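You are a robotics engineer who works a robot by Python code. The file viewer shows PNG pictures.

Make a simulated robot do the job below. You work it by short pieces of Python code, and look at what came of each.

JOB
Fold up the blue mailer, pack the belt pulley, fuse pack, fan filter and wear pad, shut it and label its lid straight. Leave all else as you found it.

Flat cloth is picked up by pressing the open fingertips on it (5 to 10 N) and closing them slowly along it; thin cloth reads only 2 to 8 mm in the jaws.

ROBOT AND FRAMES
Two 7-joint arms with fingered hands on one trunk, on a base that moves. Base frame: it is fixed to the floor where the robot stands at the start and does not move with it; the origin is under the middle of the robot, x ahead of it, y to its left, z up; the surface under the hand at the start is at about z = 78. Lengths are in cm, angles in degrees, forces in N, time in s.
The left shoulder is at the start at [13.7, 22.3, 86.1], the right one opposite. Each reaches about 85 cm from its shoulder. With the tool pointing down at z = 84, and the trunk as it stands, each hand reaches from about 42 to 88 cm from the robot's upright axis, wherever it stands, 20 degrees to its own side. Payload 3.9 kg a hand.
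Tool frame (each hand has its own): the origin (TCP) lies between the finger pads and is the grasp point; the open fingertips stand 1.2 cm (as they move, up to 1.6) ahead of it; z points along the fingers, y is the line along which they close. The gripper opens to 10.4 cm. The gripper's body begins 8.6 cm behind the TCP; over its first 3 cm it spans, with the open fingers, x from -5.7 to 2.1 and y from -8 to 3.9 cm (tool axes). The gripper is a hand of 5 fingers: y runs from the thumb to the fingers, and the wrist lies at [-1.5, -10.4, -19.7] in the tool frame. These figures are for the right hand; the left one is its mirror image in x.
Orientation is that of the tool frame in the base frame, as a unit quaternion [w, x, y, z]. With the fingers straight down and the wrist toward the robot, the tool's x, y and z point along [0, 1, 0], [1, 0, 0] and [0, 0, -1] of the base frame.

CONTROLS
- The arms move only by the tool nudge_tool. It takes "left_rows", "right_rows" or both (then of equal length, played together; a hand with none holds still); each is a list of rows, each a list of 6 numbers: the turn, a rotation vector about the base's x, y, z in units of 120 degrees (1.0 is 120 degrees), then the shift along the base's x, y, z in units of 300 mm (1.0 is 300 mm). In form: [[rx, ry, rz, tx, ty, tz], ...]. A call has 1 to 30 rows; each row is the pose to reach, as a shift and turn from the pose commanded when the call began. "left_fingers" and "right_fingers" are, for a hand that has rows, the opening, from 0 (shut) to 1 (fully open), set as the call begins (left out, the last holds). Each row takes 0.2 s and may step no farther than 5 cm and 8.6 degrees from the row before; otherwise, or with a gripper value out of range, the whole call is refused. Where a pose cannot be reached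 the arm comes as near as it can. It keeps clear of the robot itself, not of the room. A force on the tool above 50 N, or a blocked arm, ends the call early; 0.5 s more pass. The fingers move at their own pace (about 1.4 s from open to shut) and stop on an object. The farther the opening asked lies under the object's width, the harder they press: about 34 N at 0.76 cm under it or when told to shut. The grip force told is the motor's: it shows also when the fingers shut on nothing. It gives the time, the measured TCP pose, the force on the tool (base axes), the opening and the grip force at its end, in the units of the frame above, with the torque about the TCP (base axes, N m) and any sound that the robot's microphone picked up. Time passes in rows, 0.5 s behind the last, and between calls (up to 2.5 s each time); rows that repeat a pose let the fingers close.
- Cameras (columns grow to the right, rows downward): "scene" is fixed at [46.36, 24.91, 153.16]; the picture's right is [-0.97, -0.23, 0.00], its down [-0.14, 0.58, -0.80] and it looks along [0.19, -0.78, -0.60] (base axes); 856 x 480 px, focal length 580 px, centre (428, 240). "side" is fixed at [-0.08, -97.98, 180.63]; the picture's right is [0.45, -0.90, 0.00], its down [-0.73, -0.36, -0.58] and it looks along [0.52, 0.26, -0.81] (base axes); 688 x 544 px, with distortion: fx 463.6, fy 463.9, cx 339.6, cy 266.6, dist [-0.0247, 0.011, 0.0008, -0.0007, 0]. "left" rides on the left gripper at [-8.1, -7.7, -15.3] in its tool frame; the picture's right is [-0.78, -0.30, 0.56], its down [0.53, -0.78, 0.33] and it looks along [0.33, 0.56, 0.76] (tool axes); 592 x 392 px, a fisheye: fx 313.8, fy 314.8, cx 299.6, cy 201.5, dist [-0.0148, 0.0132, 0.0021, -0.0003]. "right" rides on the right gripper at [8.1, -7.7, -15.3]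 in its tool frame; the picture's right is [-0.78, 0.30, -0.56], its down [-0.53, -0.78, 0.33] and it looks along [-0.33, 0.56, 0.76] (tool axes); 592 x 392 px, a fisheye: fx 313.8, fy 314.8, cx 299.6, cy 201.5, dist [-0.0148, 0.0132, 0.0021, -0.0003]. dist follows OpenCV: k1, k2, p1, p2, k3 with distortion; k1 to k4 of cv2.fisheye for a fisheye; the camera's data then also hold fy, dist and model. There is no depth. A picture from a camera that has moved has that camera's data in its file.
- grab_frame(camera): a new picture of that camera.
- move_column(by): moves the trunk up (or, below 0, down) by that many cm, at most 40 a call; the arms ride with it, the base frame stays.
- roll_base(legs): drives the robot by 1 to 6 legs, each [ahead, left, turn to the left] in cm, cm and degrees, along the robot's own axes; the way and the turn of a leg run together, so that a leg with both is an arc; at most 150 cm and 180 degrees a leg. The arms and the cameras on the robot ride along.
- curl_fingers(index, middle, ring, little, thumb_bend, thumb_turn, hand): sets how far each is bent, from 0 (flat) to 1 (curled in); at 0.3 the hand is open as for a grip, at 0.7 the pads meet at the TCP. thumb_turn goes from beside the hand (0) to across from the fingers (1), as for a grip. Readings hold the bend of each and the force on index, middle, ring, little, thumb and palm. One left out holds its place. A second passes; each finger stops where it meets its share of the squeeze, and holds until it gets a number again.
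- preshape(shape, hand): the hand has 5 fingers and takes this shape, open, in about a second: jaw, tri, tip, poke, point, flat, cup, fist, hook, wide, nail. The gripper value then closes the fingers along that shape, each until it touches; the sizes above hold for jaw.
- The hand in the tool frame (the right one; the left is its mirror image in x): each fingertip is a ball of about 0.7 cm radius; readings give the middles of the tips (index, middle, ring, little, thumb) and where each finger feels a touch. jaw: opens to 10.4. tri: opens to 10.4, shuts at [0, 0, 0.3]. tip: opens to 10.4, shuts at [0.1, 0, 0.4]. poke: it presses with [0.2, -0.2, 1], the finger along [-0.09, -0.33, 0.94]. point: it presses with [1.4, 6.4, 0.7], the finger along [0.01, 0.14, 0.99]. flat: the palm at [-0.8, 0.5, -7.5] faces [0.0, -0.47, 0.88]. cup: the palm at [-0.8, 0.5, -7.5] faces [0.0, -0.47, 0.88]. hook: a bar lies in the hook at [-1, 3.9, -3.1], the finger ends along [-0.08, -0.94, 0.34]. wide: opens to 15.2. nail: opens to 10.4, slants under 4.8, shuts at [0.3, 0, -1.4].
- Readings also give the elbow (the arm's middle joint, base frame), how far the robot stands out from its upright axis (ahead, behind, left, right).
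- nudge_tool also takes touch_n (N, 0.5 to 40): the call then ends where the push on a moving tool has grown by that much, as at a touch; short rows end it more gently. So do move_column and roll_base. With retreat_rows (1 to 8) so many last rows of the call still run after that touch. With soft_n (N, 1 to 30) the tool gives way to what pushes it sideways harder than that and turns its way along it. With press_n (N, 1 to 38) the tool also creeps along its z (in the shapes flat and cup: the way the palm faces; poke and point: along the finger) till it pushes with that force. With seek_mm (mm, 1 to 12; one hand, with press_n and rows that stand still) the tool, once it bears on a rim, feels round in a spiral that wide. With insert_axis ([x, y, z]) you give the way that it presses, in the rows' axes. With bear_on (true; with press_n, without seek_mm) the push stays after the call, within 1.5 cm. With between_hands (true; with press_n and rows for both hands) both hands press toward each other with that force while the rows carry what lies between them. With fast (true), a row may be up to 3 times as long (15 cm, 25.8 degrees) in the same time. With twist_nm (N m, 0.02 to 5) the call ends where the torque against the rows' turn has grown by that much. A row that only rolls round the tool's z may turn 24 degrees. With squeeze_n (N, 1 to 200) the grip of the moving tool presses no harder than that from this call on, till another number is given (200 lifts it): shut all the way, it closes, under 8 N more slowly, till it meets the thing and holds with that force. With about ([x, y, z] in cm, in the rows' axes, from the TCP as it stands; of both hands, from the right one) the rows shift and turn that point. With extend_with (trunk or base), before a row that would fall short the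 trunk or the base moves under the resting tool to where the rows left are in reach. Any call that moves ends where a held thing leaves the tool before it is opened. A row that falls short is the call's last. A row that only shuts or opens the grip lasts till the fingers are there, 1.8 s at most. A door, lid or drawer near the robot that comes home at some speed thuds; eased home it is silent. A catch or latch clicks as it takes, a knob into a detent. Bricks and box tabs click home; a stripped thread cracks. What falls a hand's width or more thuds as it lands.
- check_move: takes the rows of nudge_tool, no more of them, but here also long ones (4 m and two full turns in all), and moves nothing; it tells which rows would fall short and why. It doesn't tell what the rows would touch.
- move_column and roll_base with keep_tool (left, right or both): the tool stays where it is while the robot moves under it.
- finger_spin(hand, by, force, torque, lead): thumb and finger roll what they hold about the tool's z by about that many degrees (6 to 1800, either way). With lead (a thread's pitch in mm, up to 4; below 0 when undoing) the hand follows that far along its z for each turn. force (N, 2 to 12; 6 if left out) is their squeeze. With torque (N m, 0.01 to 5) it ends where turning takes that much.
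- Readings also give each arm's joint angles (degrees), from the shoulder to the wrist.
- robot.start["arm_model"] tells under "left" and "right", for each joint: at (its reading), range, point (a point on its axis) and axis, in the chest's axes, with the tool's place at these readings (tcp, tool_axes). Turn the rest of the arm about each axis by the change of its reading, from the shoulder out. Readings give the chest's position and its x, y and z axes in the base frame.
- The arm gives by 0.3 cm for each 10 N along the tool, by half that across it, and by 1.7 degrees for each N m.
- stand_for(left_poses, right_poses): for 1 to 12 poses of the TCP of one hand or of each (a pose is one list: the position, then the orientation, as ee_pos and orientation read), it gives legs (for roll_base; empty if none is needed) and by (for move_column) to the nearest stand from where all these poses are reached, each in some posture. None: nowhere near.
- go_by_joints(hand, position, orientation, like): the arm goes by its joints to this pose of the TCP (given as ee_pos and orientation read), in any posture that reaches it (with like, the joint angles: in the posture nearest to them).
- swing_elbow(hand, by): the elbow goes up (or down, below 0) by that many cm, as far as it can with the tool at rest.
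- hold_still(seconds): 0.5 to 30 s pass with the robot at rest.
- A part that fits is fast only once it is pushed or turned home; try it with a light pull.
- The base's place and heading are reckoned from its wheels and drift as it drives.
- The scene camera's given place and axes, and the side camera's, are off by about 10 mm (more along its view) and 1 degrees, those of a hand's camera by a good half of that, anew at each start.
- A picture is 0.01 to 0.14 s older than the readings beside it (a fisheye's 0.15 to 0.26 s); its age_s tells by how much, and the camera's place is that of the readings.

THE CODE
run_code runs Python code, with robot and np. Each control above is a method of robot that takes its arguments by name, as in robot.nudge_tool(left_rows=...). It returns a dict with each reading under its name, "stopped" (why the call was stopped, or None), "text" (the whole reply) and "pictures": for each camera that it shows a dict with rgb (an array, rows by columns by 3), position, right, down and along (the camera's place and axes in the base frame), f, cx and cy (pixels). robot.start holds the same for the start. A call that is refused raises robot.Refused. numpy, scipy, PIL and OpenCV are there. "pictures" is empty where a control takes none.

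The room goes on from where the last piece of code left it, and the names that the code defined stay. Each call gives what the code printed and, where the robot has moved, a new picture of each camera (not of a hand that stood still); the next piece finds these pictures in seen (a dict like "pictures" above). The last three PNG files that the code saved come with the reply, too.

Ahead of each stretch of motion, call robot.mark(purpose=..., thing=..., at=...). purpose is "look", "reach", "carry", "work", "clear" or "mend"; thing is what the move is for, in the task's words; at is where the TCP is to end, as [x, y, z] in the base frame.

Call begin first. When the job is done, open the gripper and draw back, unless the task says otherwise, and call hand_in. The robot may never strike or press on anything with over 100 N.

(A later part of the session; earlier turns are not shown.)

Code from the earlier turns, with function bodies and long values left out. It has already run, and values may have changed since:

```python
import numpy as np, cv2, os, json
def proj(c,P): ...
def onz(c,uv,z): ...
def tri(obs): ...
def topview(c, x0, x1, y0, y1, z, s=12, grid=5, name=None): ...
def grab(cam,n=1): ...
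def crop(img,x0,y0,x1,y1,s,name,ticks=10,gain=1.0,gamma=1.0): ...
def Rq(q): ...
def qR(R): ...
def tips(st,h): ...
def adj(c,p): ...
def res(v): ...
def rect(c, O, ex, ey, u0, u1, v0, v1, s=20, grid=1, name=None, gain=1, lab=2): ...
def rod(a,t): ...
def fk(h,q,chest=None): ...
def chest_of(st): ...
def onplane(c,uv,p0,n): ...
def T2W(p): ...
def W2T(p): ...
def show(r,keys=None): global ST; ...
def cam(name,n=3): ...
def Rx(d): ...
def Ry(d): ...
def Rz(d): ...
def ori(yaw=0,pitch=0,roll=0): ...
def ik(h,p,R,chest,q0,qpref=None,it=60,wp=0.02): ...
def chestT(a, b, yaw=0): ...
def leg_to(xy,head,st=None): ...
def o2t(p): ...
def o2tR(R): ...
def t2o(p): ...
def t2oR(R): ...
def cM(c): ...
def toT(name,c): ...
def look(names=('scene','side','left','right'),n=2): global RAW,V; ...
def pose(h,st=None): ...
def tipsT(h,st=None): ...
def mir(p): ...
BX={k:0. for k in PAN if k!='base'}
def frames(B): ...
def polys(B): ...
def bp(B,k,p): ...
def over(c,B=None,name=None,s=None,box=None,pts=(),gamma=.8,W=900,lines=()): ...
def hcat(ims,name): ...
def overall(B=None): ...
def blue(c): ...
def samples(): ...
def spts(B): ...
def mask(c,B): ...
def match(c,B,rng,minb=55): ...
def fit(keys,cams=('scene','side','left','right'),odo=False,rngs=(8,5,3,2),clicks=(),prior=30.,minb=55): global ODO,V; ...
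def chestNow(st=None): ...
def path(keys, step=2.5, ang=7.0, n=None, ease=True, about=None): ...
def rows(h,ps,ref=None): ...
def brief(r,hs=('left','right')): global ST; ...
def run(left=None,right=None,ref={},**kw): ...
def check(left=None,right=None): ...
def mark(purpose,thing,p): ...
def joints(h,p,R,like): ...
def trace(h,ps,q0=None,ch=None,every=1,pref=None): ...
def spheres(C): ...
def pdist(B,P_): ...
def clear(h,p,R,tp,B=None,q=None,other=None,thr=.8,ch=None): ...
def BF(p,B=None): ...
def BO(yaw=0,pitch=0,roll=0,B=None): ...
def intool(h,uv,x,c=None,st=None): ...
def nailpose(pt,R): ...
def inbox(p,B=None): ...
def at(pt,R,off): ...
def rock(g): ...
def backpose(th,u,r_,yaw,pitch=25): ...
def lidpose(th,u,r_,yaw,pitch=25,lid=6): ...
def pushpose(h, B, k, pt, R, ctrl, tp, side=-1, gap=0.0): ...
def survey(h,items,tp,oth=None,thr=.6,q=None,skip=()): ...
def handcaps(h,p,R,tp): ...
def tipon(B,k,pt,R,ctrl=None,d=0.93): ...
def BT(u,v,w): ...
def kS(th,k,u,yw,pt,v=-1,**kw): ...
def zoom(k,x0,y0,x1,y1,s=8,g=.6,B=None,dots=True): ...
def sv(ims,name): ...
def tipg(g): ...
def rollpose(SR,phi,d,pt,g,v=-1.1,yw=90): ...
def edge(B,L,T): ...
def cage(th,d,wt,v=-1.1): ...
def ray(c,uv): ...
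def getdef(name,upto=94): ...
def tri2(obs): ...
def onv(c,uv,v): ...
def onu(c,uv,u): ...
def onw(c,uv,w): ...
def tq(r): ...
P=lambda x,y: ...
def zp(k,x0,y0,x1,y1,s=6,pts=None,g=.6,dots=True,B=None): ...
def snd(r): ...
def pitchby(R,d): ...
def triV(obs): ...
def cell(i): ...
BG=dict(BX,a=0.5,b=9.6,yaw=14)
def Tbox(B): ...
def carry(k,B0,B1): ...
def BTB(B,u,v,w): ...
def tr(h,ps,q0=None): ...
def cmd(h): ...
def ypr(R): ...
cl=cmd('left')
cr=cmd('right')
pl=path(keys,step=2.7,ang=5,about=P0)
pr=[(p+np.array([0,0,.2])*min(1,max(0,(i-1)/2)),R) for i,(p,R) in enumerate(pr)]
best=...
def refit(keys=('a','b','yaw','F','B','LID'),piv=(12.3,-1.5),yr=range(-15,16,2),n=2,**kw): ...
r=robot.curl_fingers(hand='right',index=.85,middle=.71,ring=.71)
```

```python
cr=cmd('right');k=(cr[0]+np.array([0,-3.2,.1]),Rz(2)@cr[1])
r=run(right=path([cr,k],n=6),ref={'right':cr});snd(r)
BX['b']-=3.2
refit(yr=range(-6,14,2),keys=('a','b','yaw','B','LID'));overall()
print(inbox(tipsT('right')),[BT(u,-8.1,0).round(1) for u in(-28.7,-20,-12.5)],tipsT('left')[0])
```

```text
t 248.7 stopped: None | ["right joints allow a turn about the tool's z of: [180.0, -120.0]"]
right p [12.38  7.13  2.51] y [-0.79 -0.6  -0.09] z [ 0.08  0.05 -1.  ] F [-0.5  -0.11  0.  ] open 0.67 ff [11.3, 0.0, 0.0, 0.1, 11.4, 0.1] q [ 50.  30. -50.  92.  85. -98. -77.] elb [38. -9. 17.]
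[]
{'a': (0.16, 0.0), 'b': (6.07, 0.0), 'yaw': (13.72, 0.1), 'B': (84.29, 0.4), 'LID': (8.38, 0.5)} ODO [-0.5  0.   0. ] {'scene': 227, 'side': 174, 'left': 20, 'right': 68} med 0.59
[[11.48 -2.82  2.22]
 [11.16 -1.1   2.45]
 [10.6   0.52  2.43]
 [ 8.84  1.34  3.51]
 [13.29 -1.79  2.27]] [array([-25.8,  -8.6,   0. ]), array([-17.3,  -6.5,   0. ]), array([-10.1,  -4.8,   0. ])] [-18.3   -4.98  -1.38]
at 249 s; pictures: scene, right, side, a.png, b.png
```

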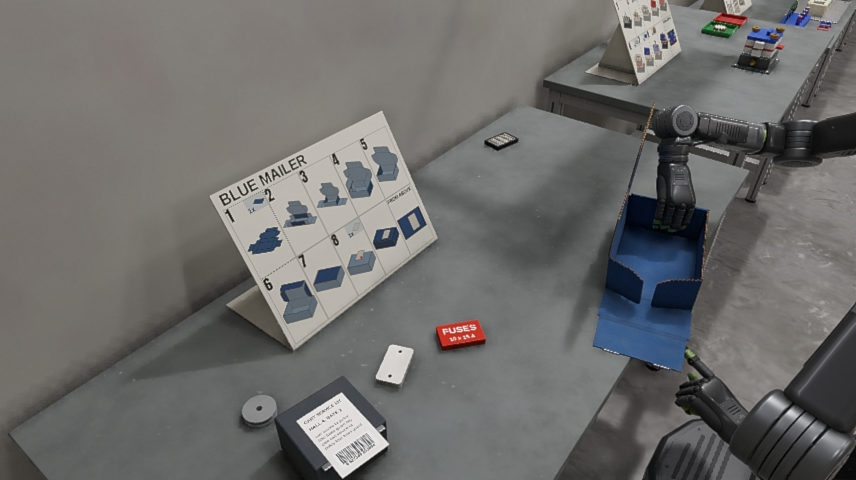

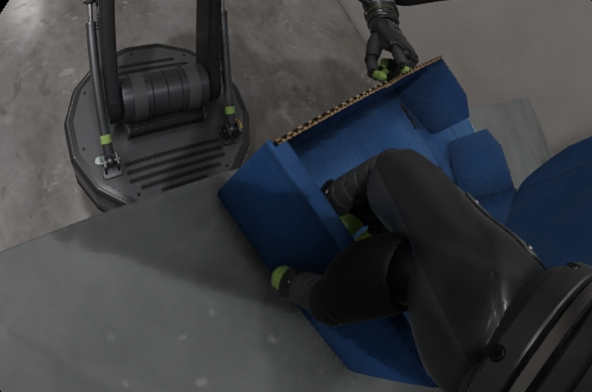

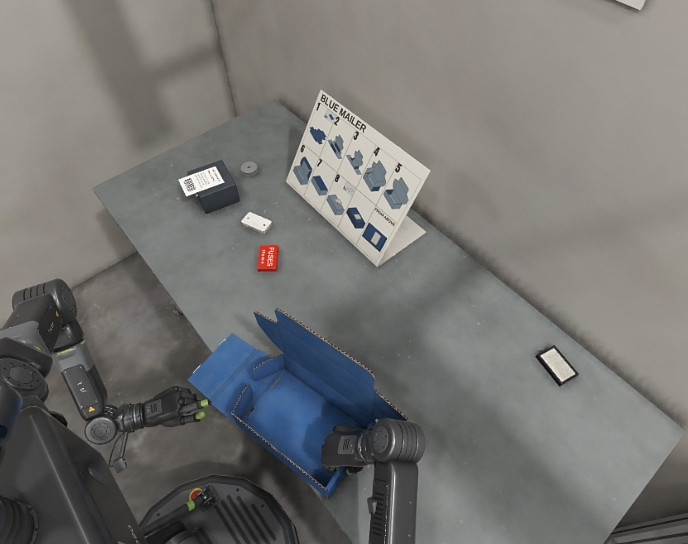

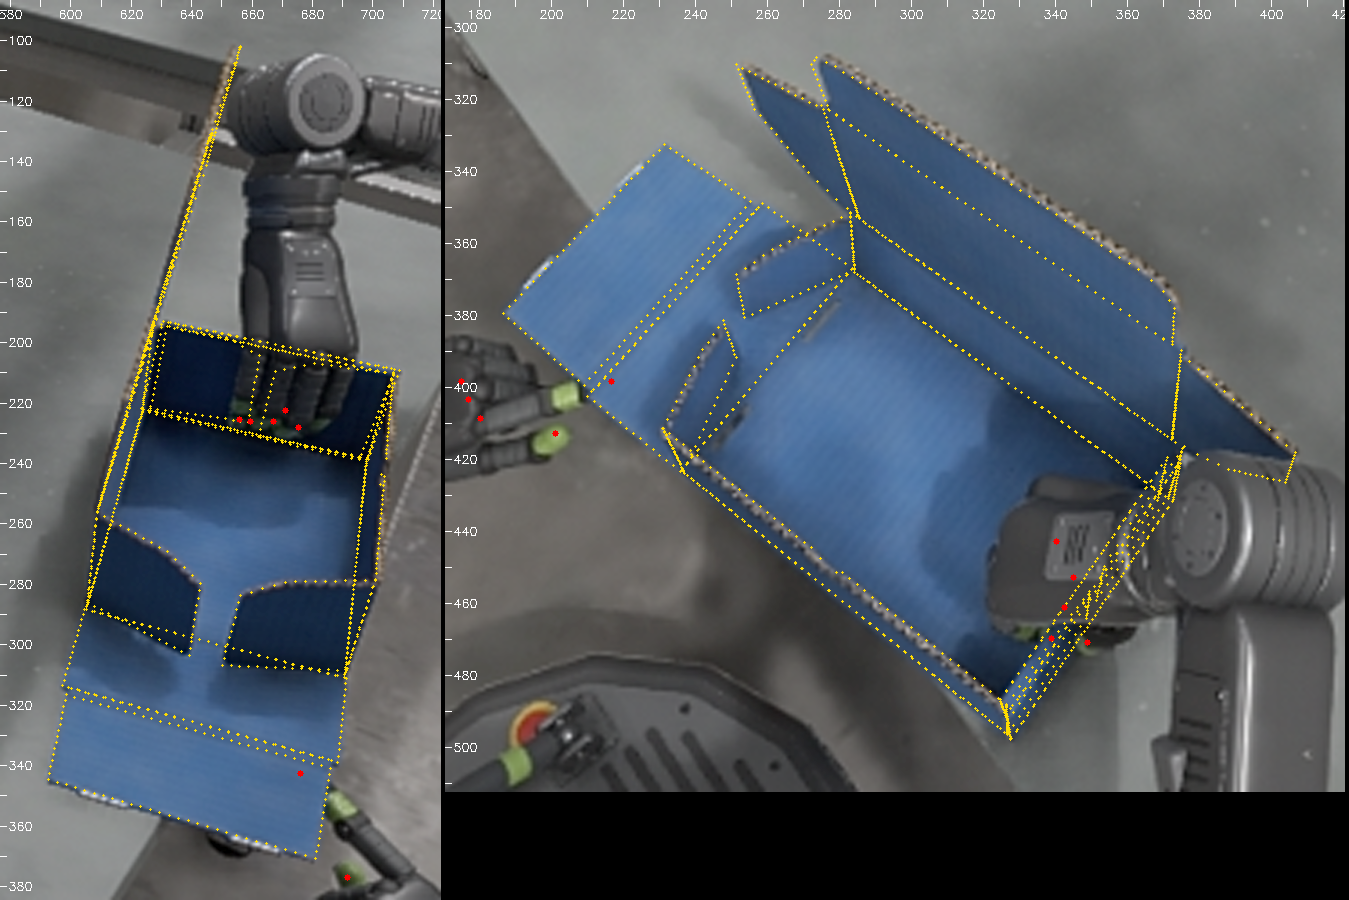

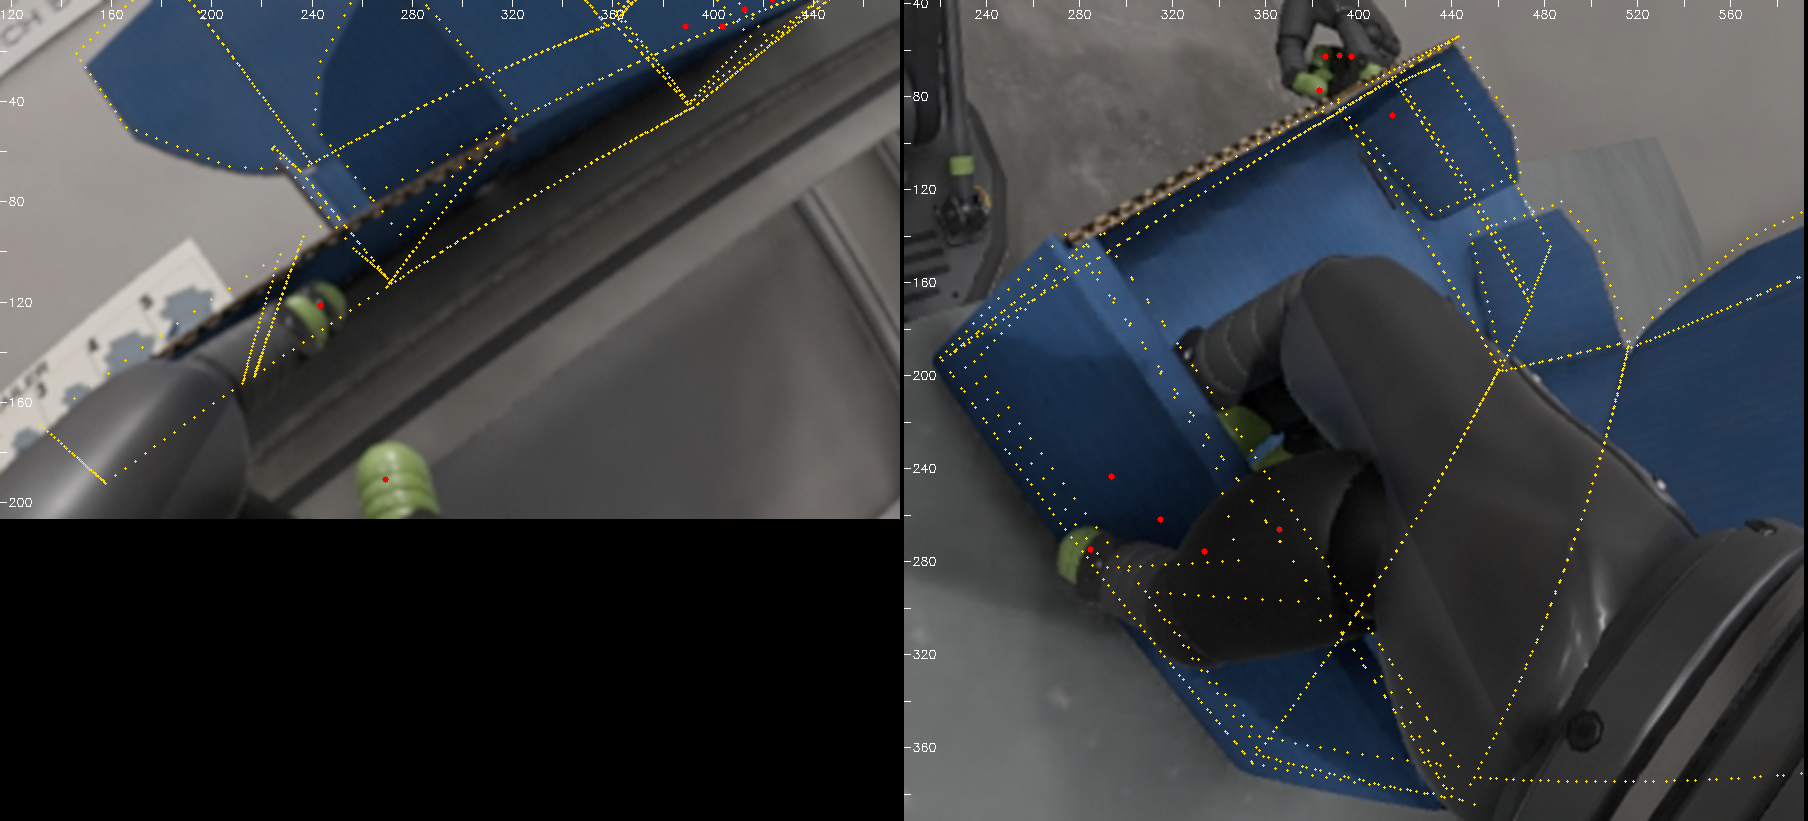

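```python
JRr=np.array([[0.6,5.9,0.3],[-1.1,5.9,0.4],[-2.8,6,0],[-4.3,5.7,-1.9],[0,-6,0.2]]);TH=JRr[4]
cr=cmd('right');print(inbox(cr[0]),ypr(cr[1]))
Rh=BO(90,20)
kH=at(BT(-5.9,-.9,1.7),Rh,TH)
keys=[cr,(BT(12.2,-2,6.5),BO(103,-2)),(BT(11,-2.0,10.6),BO(93,3)),(BT(2,-1.5,11.5),BO(90,12)),at(BT(-5.6,-1,6.6),Rh,TH),at(BT(-6.1,-.9,3.8),Rh,TH),kH]
pr=path(keys,step=2.8,ang=5);print(len(pr),inbox(kH[0]+JRr@Rh.T))
q=survey('right',[(i,k,BX) for i,k in enumerate(pr)],JRr,thr=1.0)
print(robot.check_move(right_rows=rows('right',pr,cr))['text'][:100])
```

```text
[12.12 -1.87  2.51] [127.1  -5.4   0.4]
16 [[-17.12  -1.5    5.68]
 [-17.15   0.2    5.58]
 [-17.11   1.9    5.99]
 [-16.18   3.4    7.67]
 [ -5.9   -0.9    1.7 ]]
0 [ 55.  34. -57.  93.  91. -92. -75.] 0.0 elb [39. -8. 20.] wr [19. 13. 24.] {}
1 [ 59.  37. -60.  95.  96. -87. -71.] 0.0 elb [41. -8. 22.] wr [20. 13. 25.] {}
2 [ 61.  40. -62.  97.  99. -84. -67.] 0.0 elb [42. -9. 23.] wr [21. 13. 27.] {}
3 [ 63.  42. -62.  99. 102. -81. -62.] 0.0 elb [43. -9. 24.] wr [21. 12. 29.] {}
4 [ 63.  43. -61. 101. 104. -78. -58.] 0.0 elb [44. -9. 25.] wr [22. 12. 30.] {}
5 [ 63.  43. -61. 102. 105. -76. -56.] 0.0 elb [43. -9. 25.] wr [21. 11. 30.] {}
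6 [ 63.  41. -62. 103. 104. -73. -53.] 0.0 elb [42. -8. 24.] wr [19. 11. 29.] {}
7 [ 62.  38. -62. 103. 103. -70. -50.] 0.0 elb [41. -8. 23.] wr [17. 10. 29.] {}
8 [ 61.  35. -62. 104. 102. -67. -48.] 0.0 elb [40. -7. 22.] wr [15. 10. 28.] {}
9 [ 61.  31. -63. 103.  99. -65. -46.] 0.0 elb [38. -6. 22.] wr [12.  9. 28.] {}
10 [ 60.  27. -64. 102.  97. -63. -44.] 0.0 elb [36. -6. 21.] wr [10.  9. 27.] {}
11 [ 59.  24. -65. 101.  95. -61. -43.] 0.0 elb [34. -5. 20.] wr [ 7.  8. 26.] {}
12 [ 57.  21. -65.  99.  93. -59. -43.] 0.0 elb [32. -5. 19.] wr [ 6.  8. 25.] {}
13 [ 55.  20. -66.  98.  93. -58. -45.] 0.0 elb [32. -6. 18.] wr [ 5.  8. 23.] {}
14 [ 53.  19. -66.  95.  92. -57. -49.] 0.0 elb [31. -7. 17.] wr [ 5.  8. 20.] {'f2/EBL': 0.9}
15 [ 51.  19. -66.  94.  92. -56. -51.] 0.0 elb [31. -7. 16.] wr [ 5.  8. 19.] {'th/base': 0.7, 'f3/EBL': 0.4, 'f2/EBL': 0.0, 'th/table': 0.9}
every row is in reach
right fingertips at the last pose, as now bent (base frame): [[22.4, -65.5, 82
at 249 s; pictures: scene, side
```

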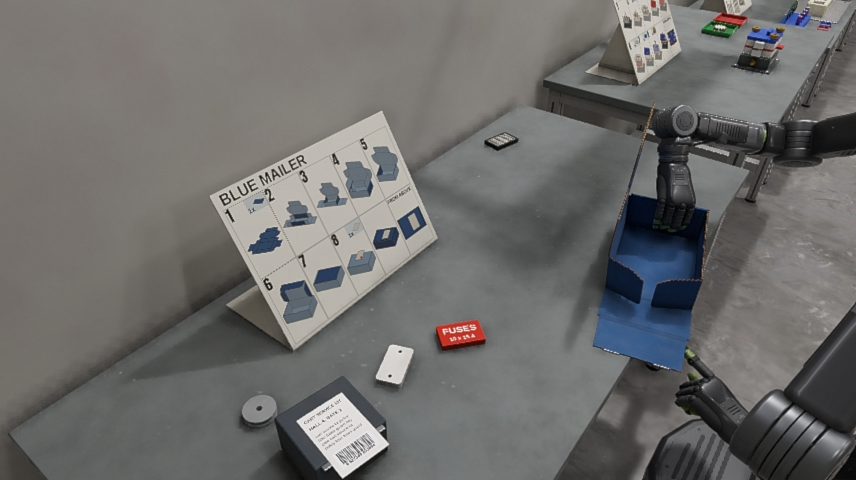

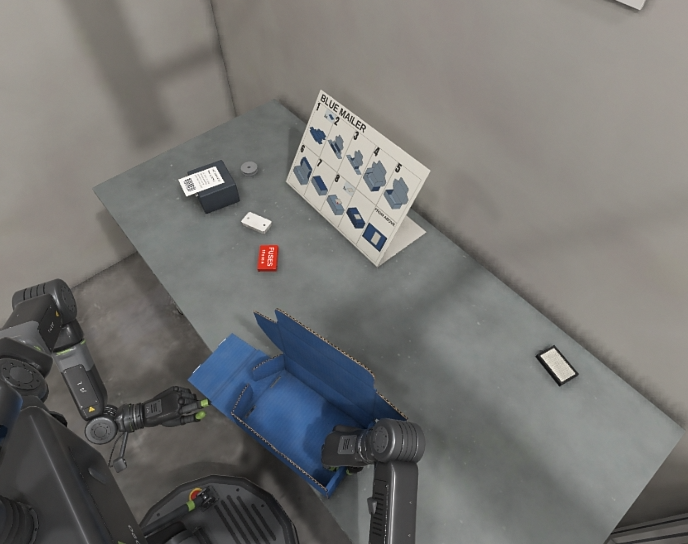

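```python
kH0=at(BT(-6.3,-.9,4.4),Rh,TH)
keys=[cr,(BT(12.2,-2,6.5),BO(103,-2)),(BT(11,-2.0,10.6),BO(93,3)),(BT(2,-1.5,11.5),BO(90,12)),at(BT(-5.4,-1,7.0),Rh,TH),kH0]
pr=[(cr[0]+[0,0,.05],cr[1])]+path(keys,step=2.8,ang=5)
mark('reach','left ears of the blue mailer',at(BT(-6.3,-.9,1),Rh,TH)[0])
r=run(right=pr,ref={'right':cr},right_fingers=1.0,squeeze_n=40);snd(r)
refit(yr=range(-4,5,2),keys=('a','b','yaw','F','B','LID'));overall()
print(inbox(tipsT('right')),inbox(tipsT('left'))[0],r['right_fingertips'])
```

```text
t 257.2 stopped: None | ["right joints allow a turn about the tool's z of: [100.0, -150.0]"]
right p [-11.16   2.39   6.68] y [-0.91 -0.23  0.34] z [-0.34 -0.08 -0.94] F [-0.67  0.04  0.1 ] open 9.84 ff [0.0, 0.1, 0.0, 0.0, 0.0, 0.0] q [ 42.  11. -49.  97.  80. -73. -48.] elb [ 27. -10.  11.]
[]
{'a': (0.41, 0.0), 'b': (4.99, 0.0), 'yaw': (18.22, 0.1), 'F': (93.89, 0.4), 'B': (83.8, 0.4), 'LID': (8.69, 0.5)} ODO [-0.5  0.   0. ] {'scene': 259, 'side': 205, 'left': 19, 'right': 37} med 0.37
[[-17.34   0.91   8.41]
 [-17.41   2.63   8.42]
 [-17.29   4.18   8.63]
 [-15.96   5.7   10.21]
 [ -6.33   0.77   4.4 ]] [-20.91  -3.62  -1.38] [[0.63, 5.77, 0.27], [-1.08, 5.95, 0.34], [-2.63, 6.01, 0.14], [-4.26, 5.41, -1.75], [-0.01, -5.93, 0.25]]
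at 257 s; pictures: scene, right, side, a.png, b.png
```

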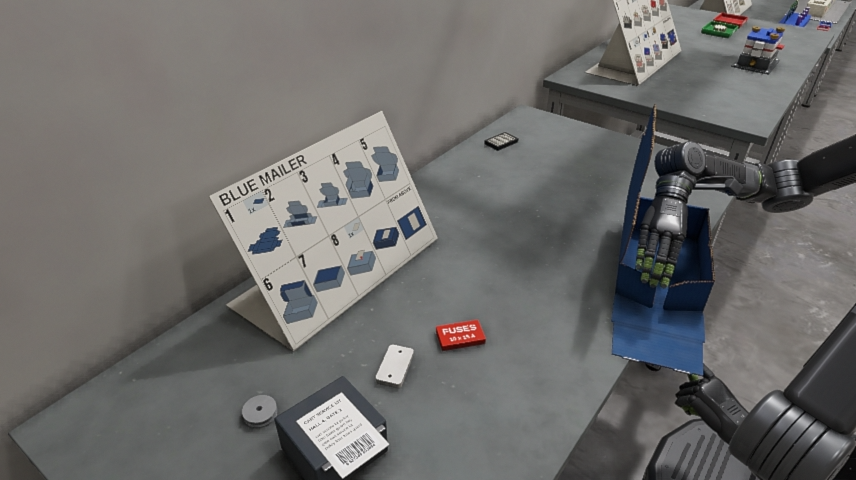

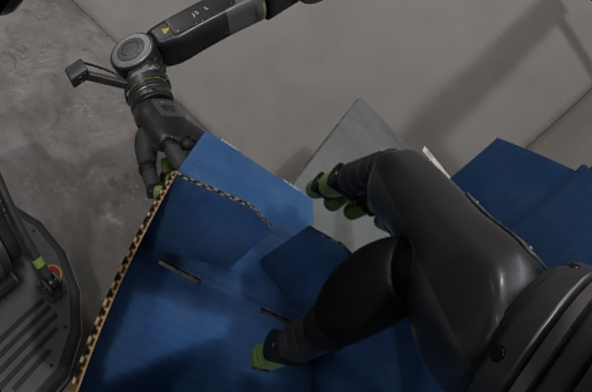

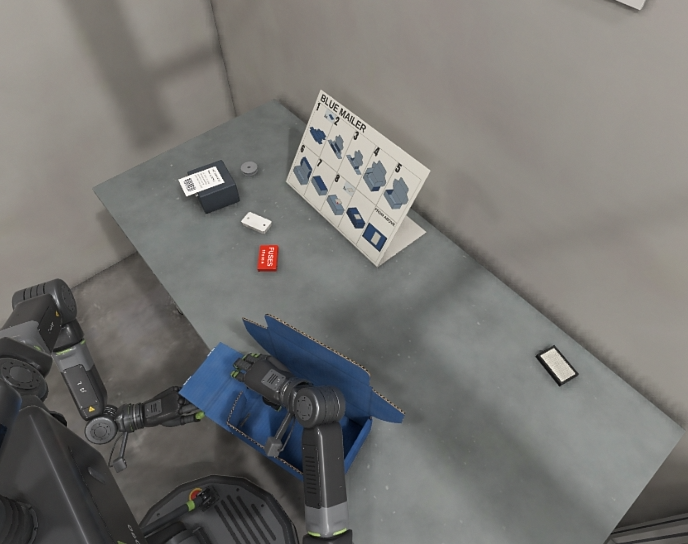

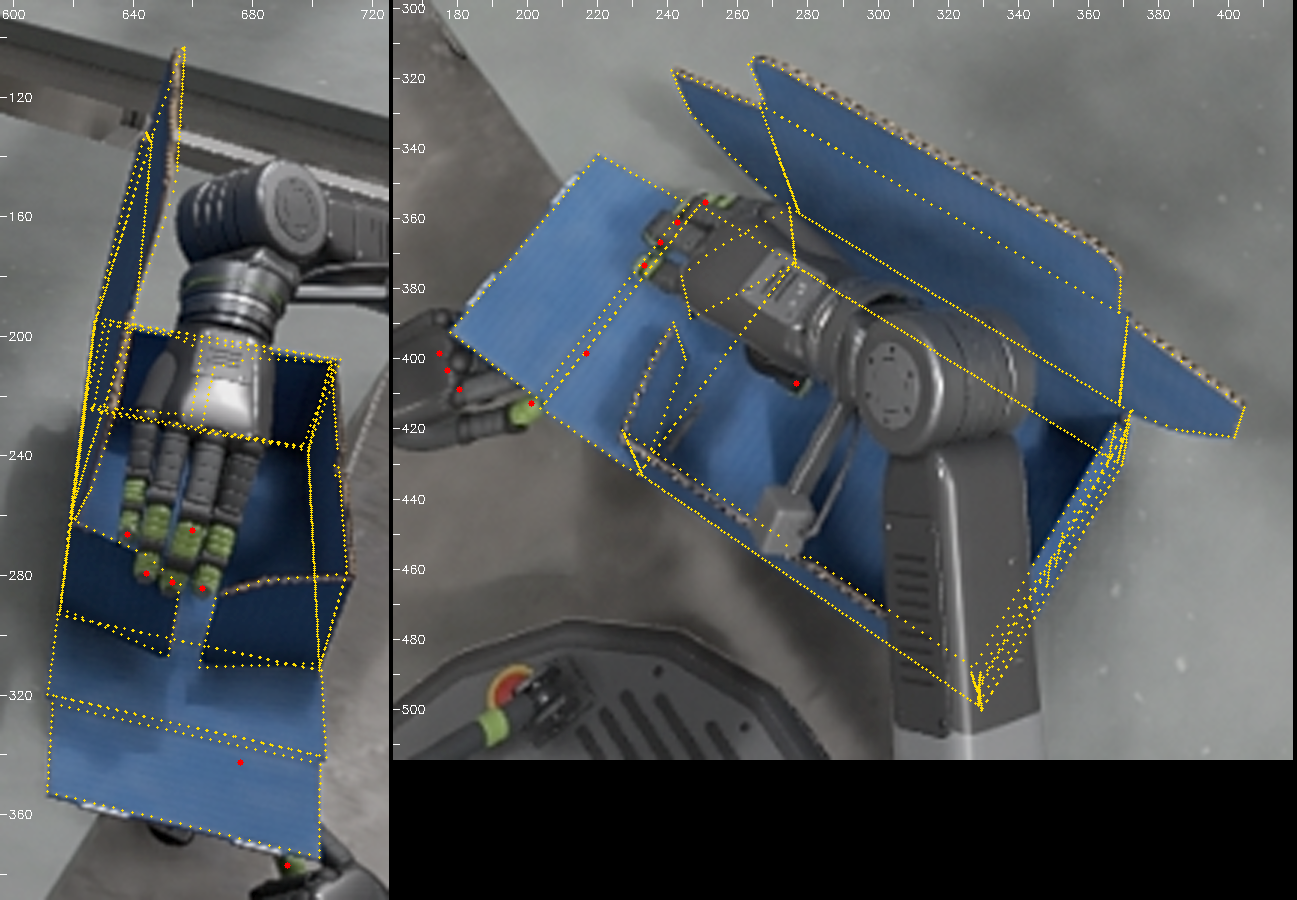

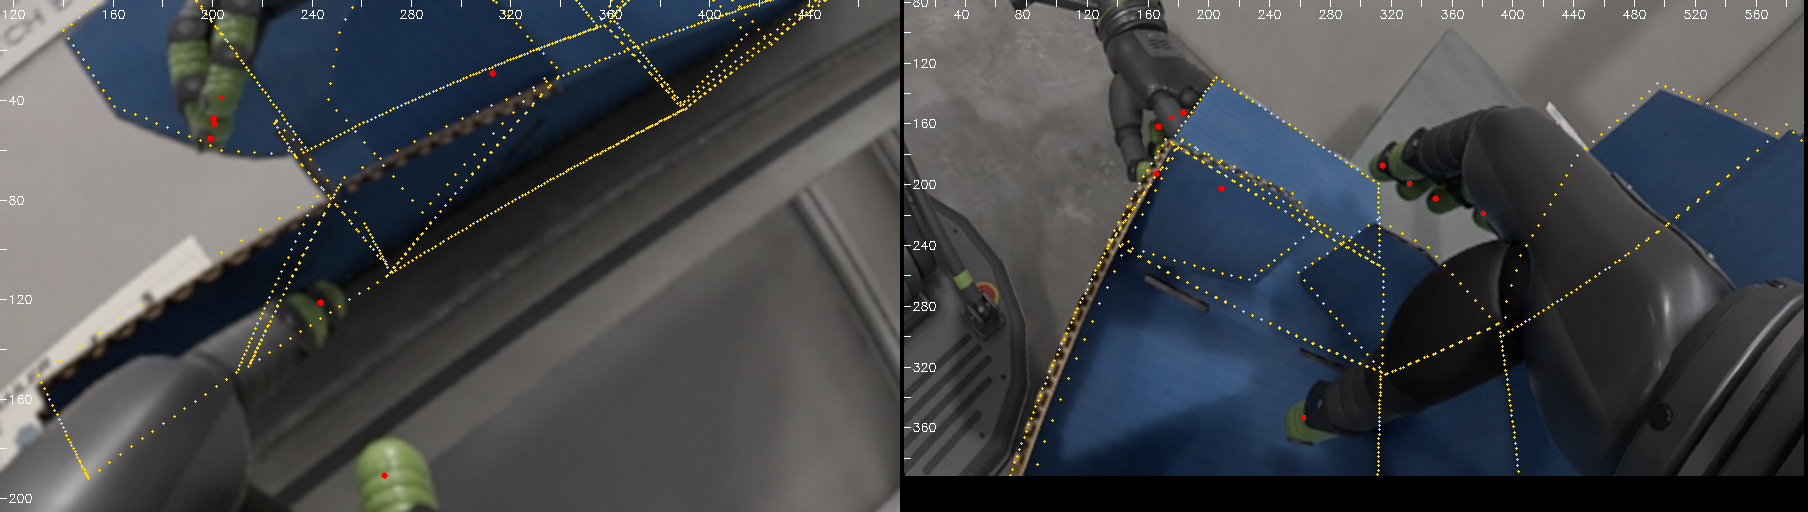

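```python
BX['F']=92
JRr=np.array(ST['right_fingertips']);TH=JRr[4]
cr=cmd('right');Rh=BO(90,20)
k1=at(BT(-6.3,-.6,3.6),Rh,TH);k2=at(BT(-6.3,-.75,1.3),Rh,TH);k3=at(BT(-6.3,-.75,-.1),Rh,TH)
pr=path([cr,k1,k2],n=5,ease=False)+path([k2,k3],n=6,ease=False)
survey('right',[(i,k,BX) for i,k in enumerate(pr[:7])],JRr,thr=.6)
mark('reach','left ears of the blue mailer',k2[0])
r=run(right=pr,ref={'right':cr},touch_n=8);snd(r)
print(inbox(tipsT('right')),r.get('right_touch'),r['right_bend'])
refit(yr=[0],keys=('a','b','yaw','B','LID'));overall()
```

```text
0 [ 42.  13. -51.  97.  82. -72. -49.] 0.0 elb [ 28. -10.  12.] wr [ 5.  7. 21.] {}
1 [ 43.  14. -53.  97.  84. -71. -51.] 0.0 elb [ 28. -10.  12.] wr [ 5.  7. 21.] {}
2 [ 43.  14. -54.  96.  85. -70. -52.] 0.0 elb [ 29. -10.  13.] wr [ 5.  7. 20.] {}
3 [ 43.  15. -55.  96.  86. -69. -53.] 0.0 elb [ 29. -10.  13.] wr [ 5.  7. 20.] {'f2/EBL': 0.4}
4 [ 43.  15. -56.  95.  86. -68. -54.] 0.0 elb [ 29. -10.  13.] wr [ 5.  7. 19.] {'th/base': 0.3, 'f3/EBL': 0.2, 'f2/EBL': -0.2, 'th/table': 0.5}
5 [ 43.  16. -57.  94.  87. -67. -55.] 0.0 elb [ 29. -10.  13.] wr [ 5.  7. 18.] {'th/base': 0.1, 'f3/EBL': 0.1, 'f2/EBL': -0.4, 'th/table': 0.2}
6 [ 44.  16. -58.  94.  87. -66. -55.] 0.0 elb [ 29. -10.  13.] wr [ 5.  7. 18.] {'th/base': -0.2, 'f3/EBL': -0.1, 'f2/EBL': -0.5, 'th/table': -0.0}
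t 260.6 stopped: stopped in row 11 (right hand): the force on the tool changed by as much as was asked; the commanded pose now lies on the row's line, as far along as the tool got | ["right joints allow a turn about the tool's z of: [110.0, -140.0]", "stopped in row 11 (right hand): the force on the tool changed by as much as was asked; the commanded pose now lies on the row's line, as far along as the tool got"]
right p [-10.61   0.59   3.13] y [-0.89 -0.29  0.34] z [-0.32 -0.1  -0.94] F [-0.16 -0.39  2.8 ] open 9.84 ff [0.0, 0.1, 0.0, 0.8, 1.8, 0.1] q [ 38.  12. -51.  95.  81. -72. -55.] elb [ 28. -11.  11.]
["stopped in row 11 (right hand): the force on the tool changed by as much as was asked; the commanded pose now lies on the row's line, as far along as the tool got"]
[[-17.37  -1.35   4.83]
 [-17.55   0.36   4.84]
 [-17.54   1.91   5.05]
 [-16.52   3.5    6.85]
 [ -6.26  -0.75   0.93]] [None, None, None, [-4.49, 4.57, -3.08], [0.3, -6.9, 0.73]] [0.3, 0.3, 0.3, 0.31, 0.33, 0.97]
{'a': (0.42, 0.0), 'b': (5.0, 0.0), 'yaw': (18.24, 0.1), 'B': (83.87, 0.4), 'LID': (8.62, 0.4)} ODO [-0.5  0.   0. ] {'scene': 261, 'side': 216, 'left': 20, 'right': 54} med 0.47
at 261 s; pictures: scene, right, side, a.png, b.png
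```

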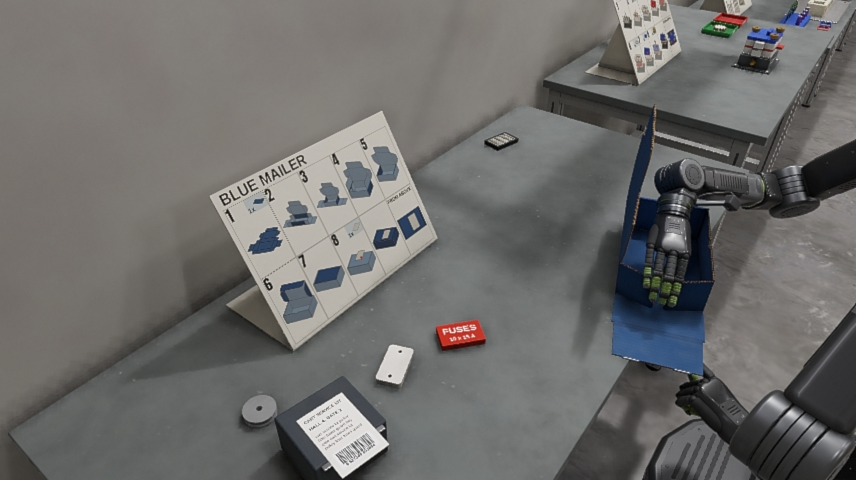

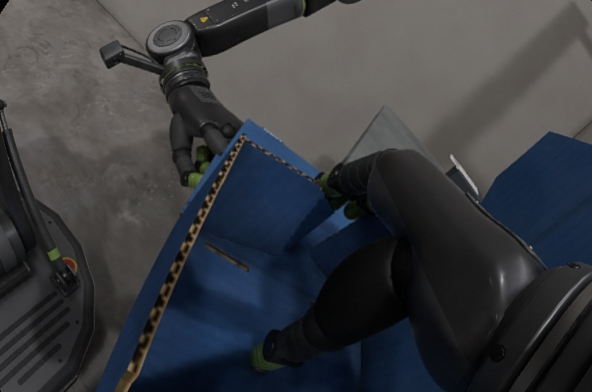

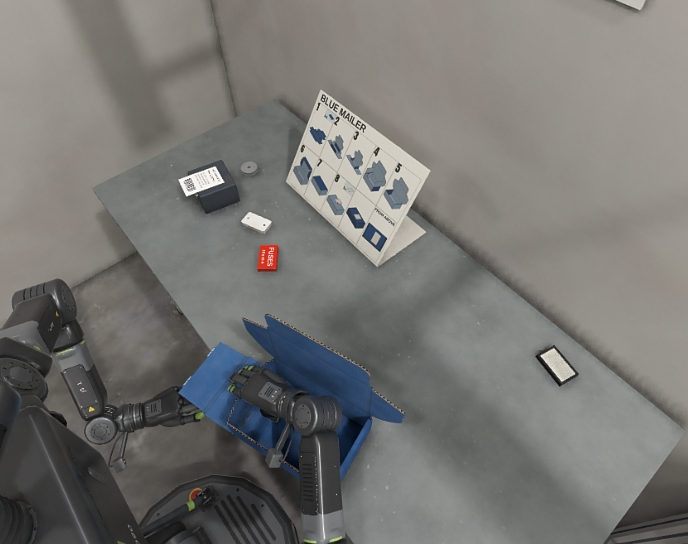

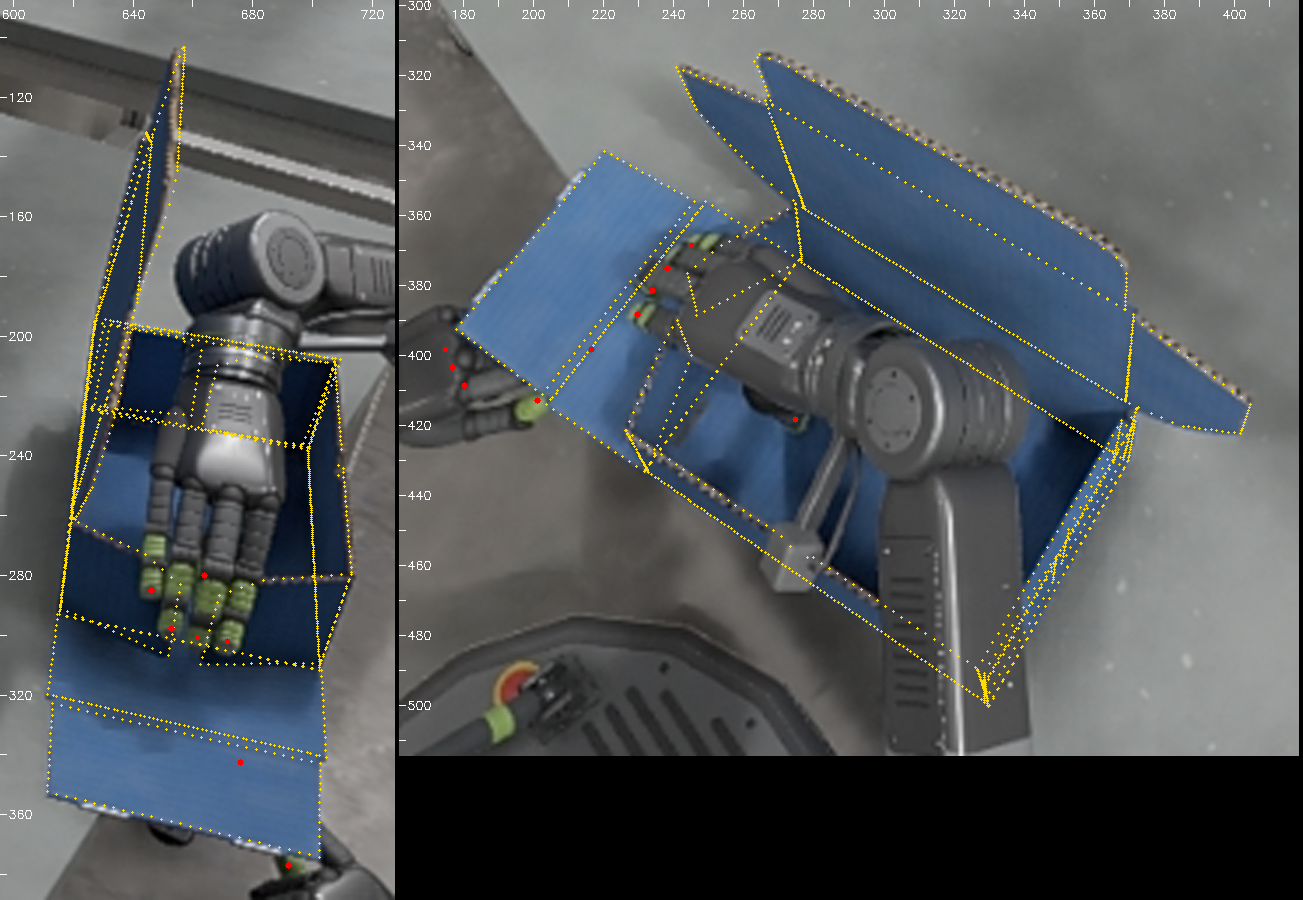

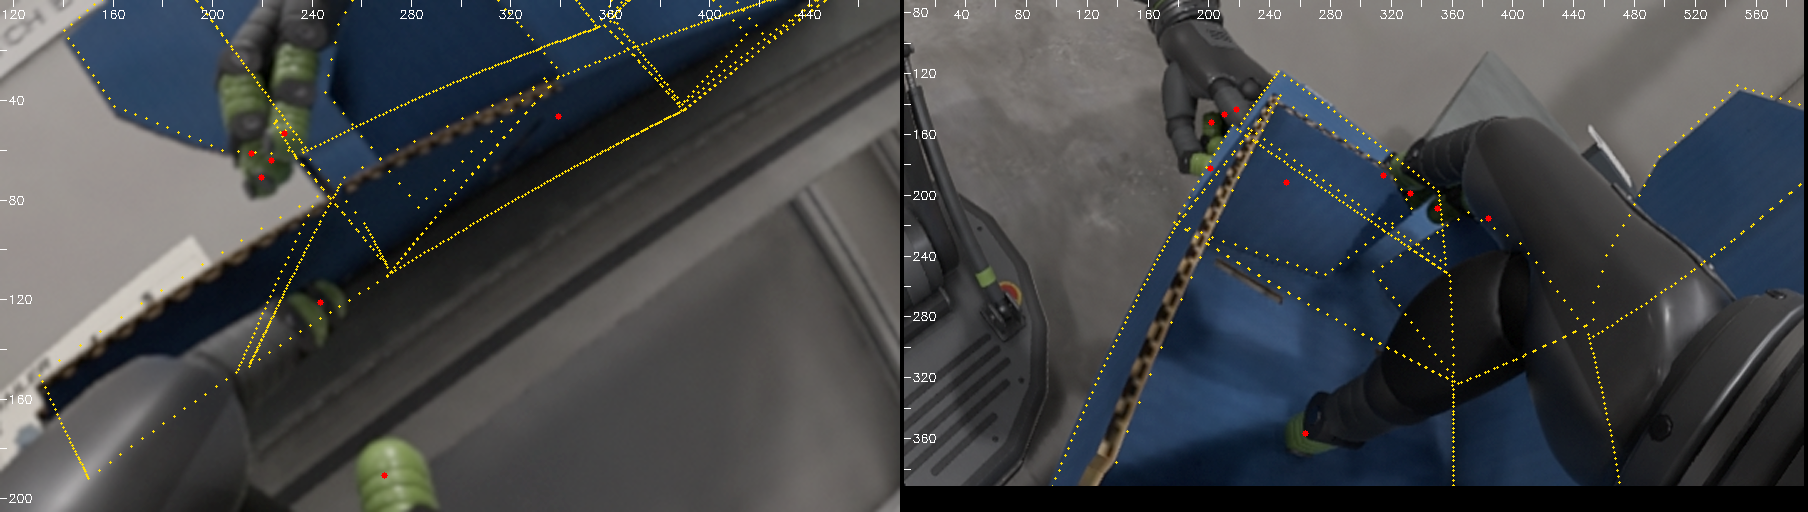

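```python
cr=cmd('right');print(cr[0],pose('right')[0])
k=(cr[0]+np.array([0,0,-.4]),cr[1])
mark('work','left ears of the blue mailer (held in)',k[0])
r=run(right=path([cr,k],n=2,ease=False),ref={'right':cr});print(r['right_touch'])
r=robot.curl_fingers(hand='right',index=.71,middle=.71,ring=.71,little=.68);brief(r,['right']);print(r['right_bend'],inbox(tipsT('right')))
if min(r['right_bend'][:3])<.66:
    r=robot.hold_still(seconds=1.5);brief(r,['right']);print(r['right_bend'],inbox(tipsT('right')))
BX.update(EFL=95,EBL=95)
refit(yr=[0],keys=('a','b','yaw','B','LID'));overall()
```

```text
[-10.61   0.59   3.13] [-10.61   0.59   3.13]
t 261.2 stopped: None | ["right joints allow a turn about the tool's z of: [110.0, -140.0]"]
right p [-10.61   0.56   3.11] y [-0.89 -0.29  0.34] z [-0.32 -0.1  -0.94] F [-0.22 -0.75 10.1 ] open 9.84 ff [0.0, 0.1, 0.1, 2.1, 7.3, 0.0] q [ 38.  12. -51.  95.  81. -72. -55.] elb [ 28. -11.  11.]
[None, None, None, [-4.49, 4.34, -3.26], [0.33, -6.76, 0.73]]
t 262.5 stopped: None | []
right p [-10.72   0.36   2.99] y [-0.9  -0.29  0.33] z [-0.32 -0.09 -0.94] F [-3.41 -0.16 10.2 ] open 5.22 ff [0.1, 0.0, 0.4, 0.0, 9.2, 0.1] q [ 39.  12. -51.  95.  80. -72. -54.] elb [ 28. -11.  11.]
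[0.7, 0.7, 0.71, 0.44, 0.35, 0.98] [[-12.77  -1.48   2.8 ]
 [-12.87   0.22   2.99]
 [-12.51   1.78   3.4 ]
 [-15.56   3.39   5.57]
 [ -6.34  -0.97   0.87]]
{'a': (0.42, 0.0), 'b': (5.0, 0.0), 'yaw': (18.29, 0.1), 'B': (83.92, 0.4), 'LID': (8.56, 0.4)} ODO [-0.5  0.   0. ] {'scene': 258, 'side': 222, 'left': 23, 'right': 57} med 0.47
at 263 s; pictures: scene, right, side, a.png, b.png
```

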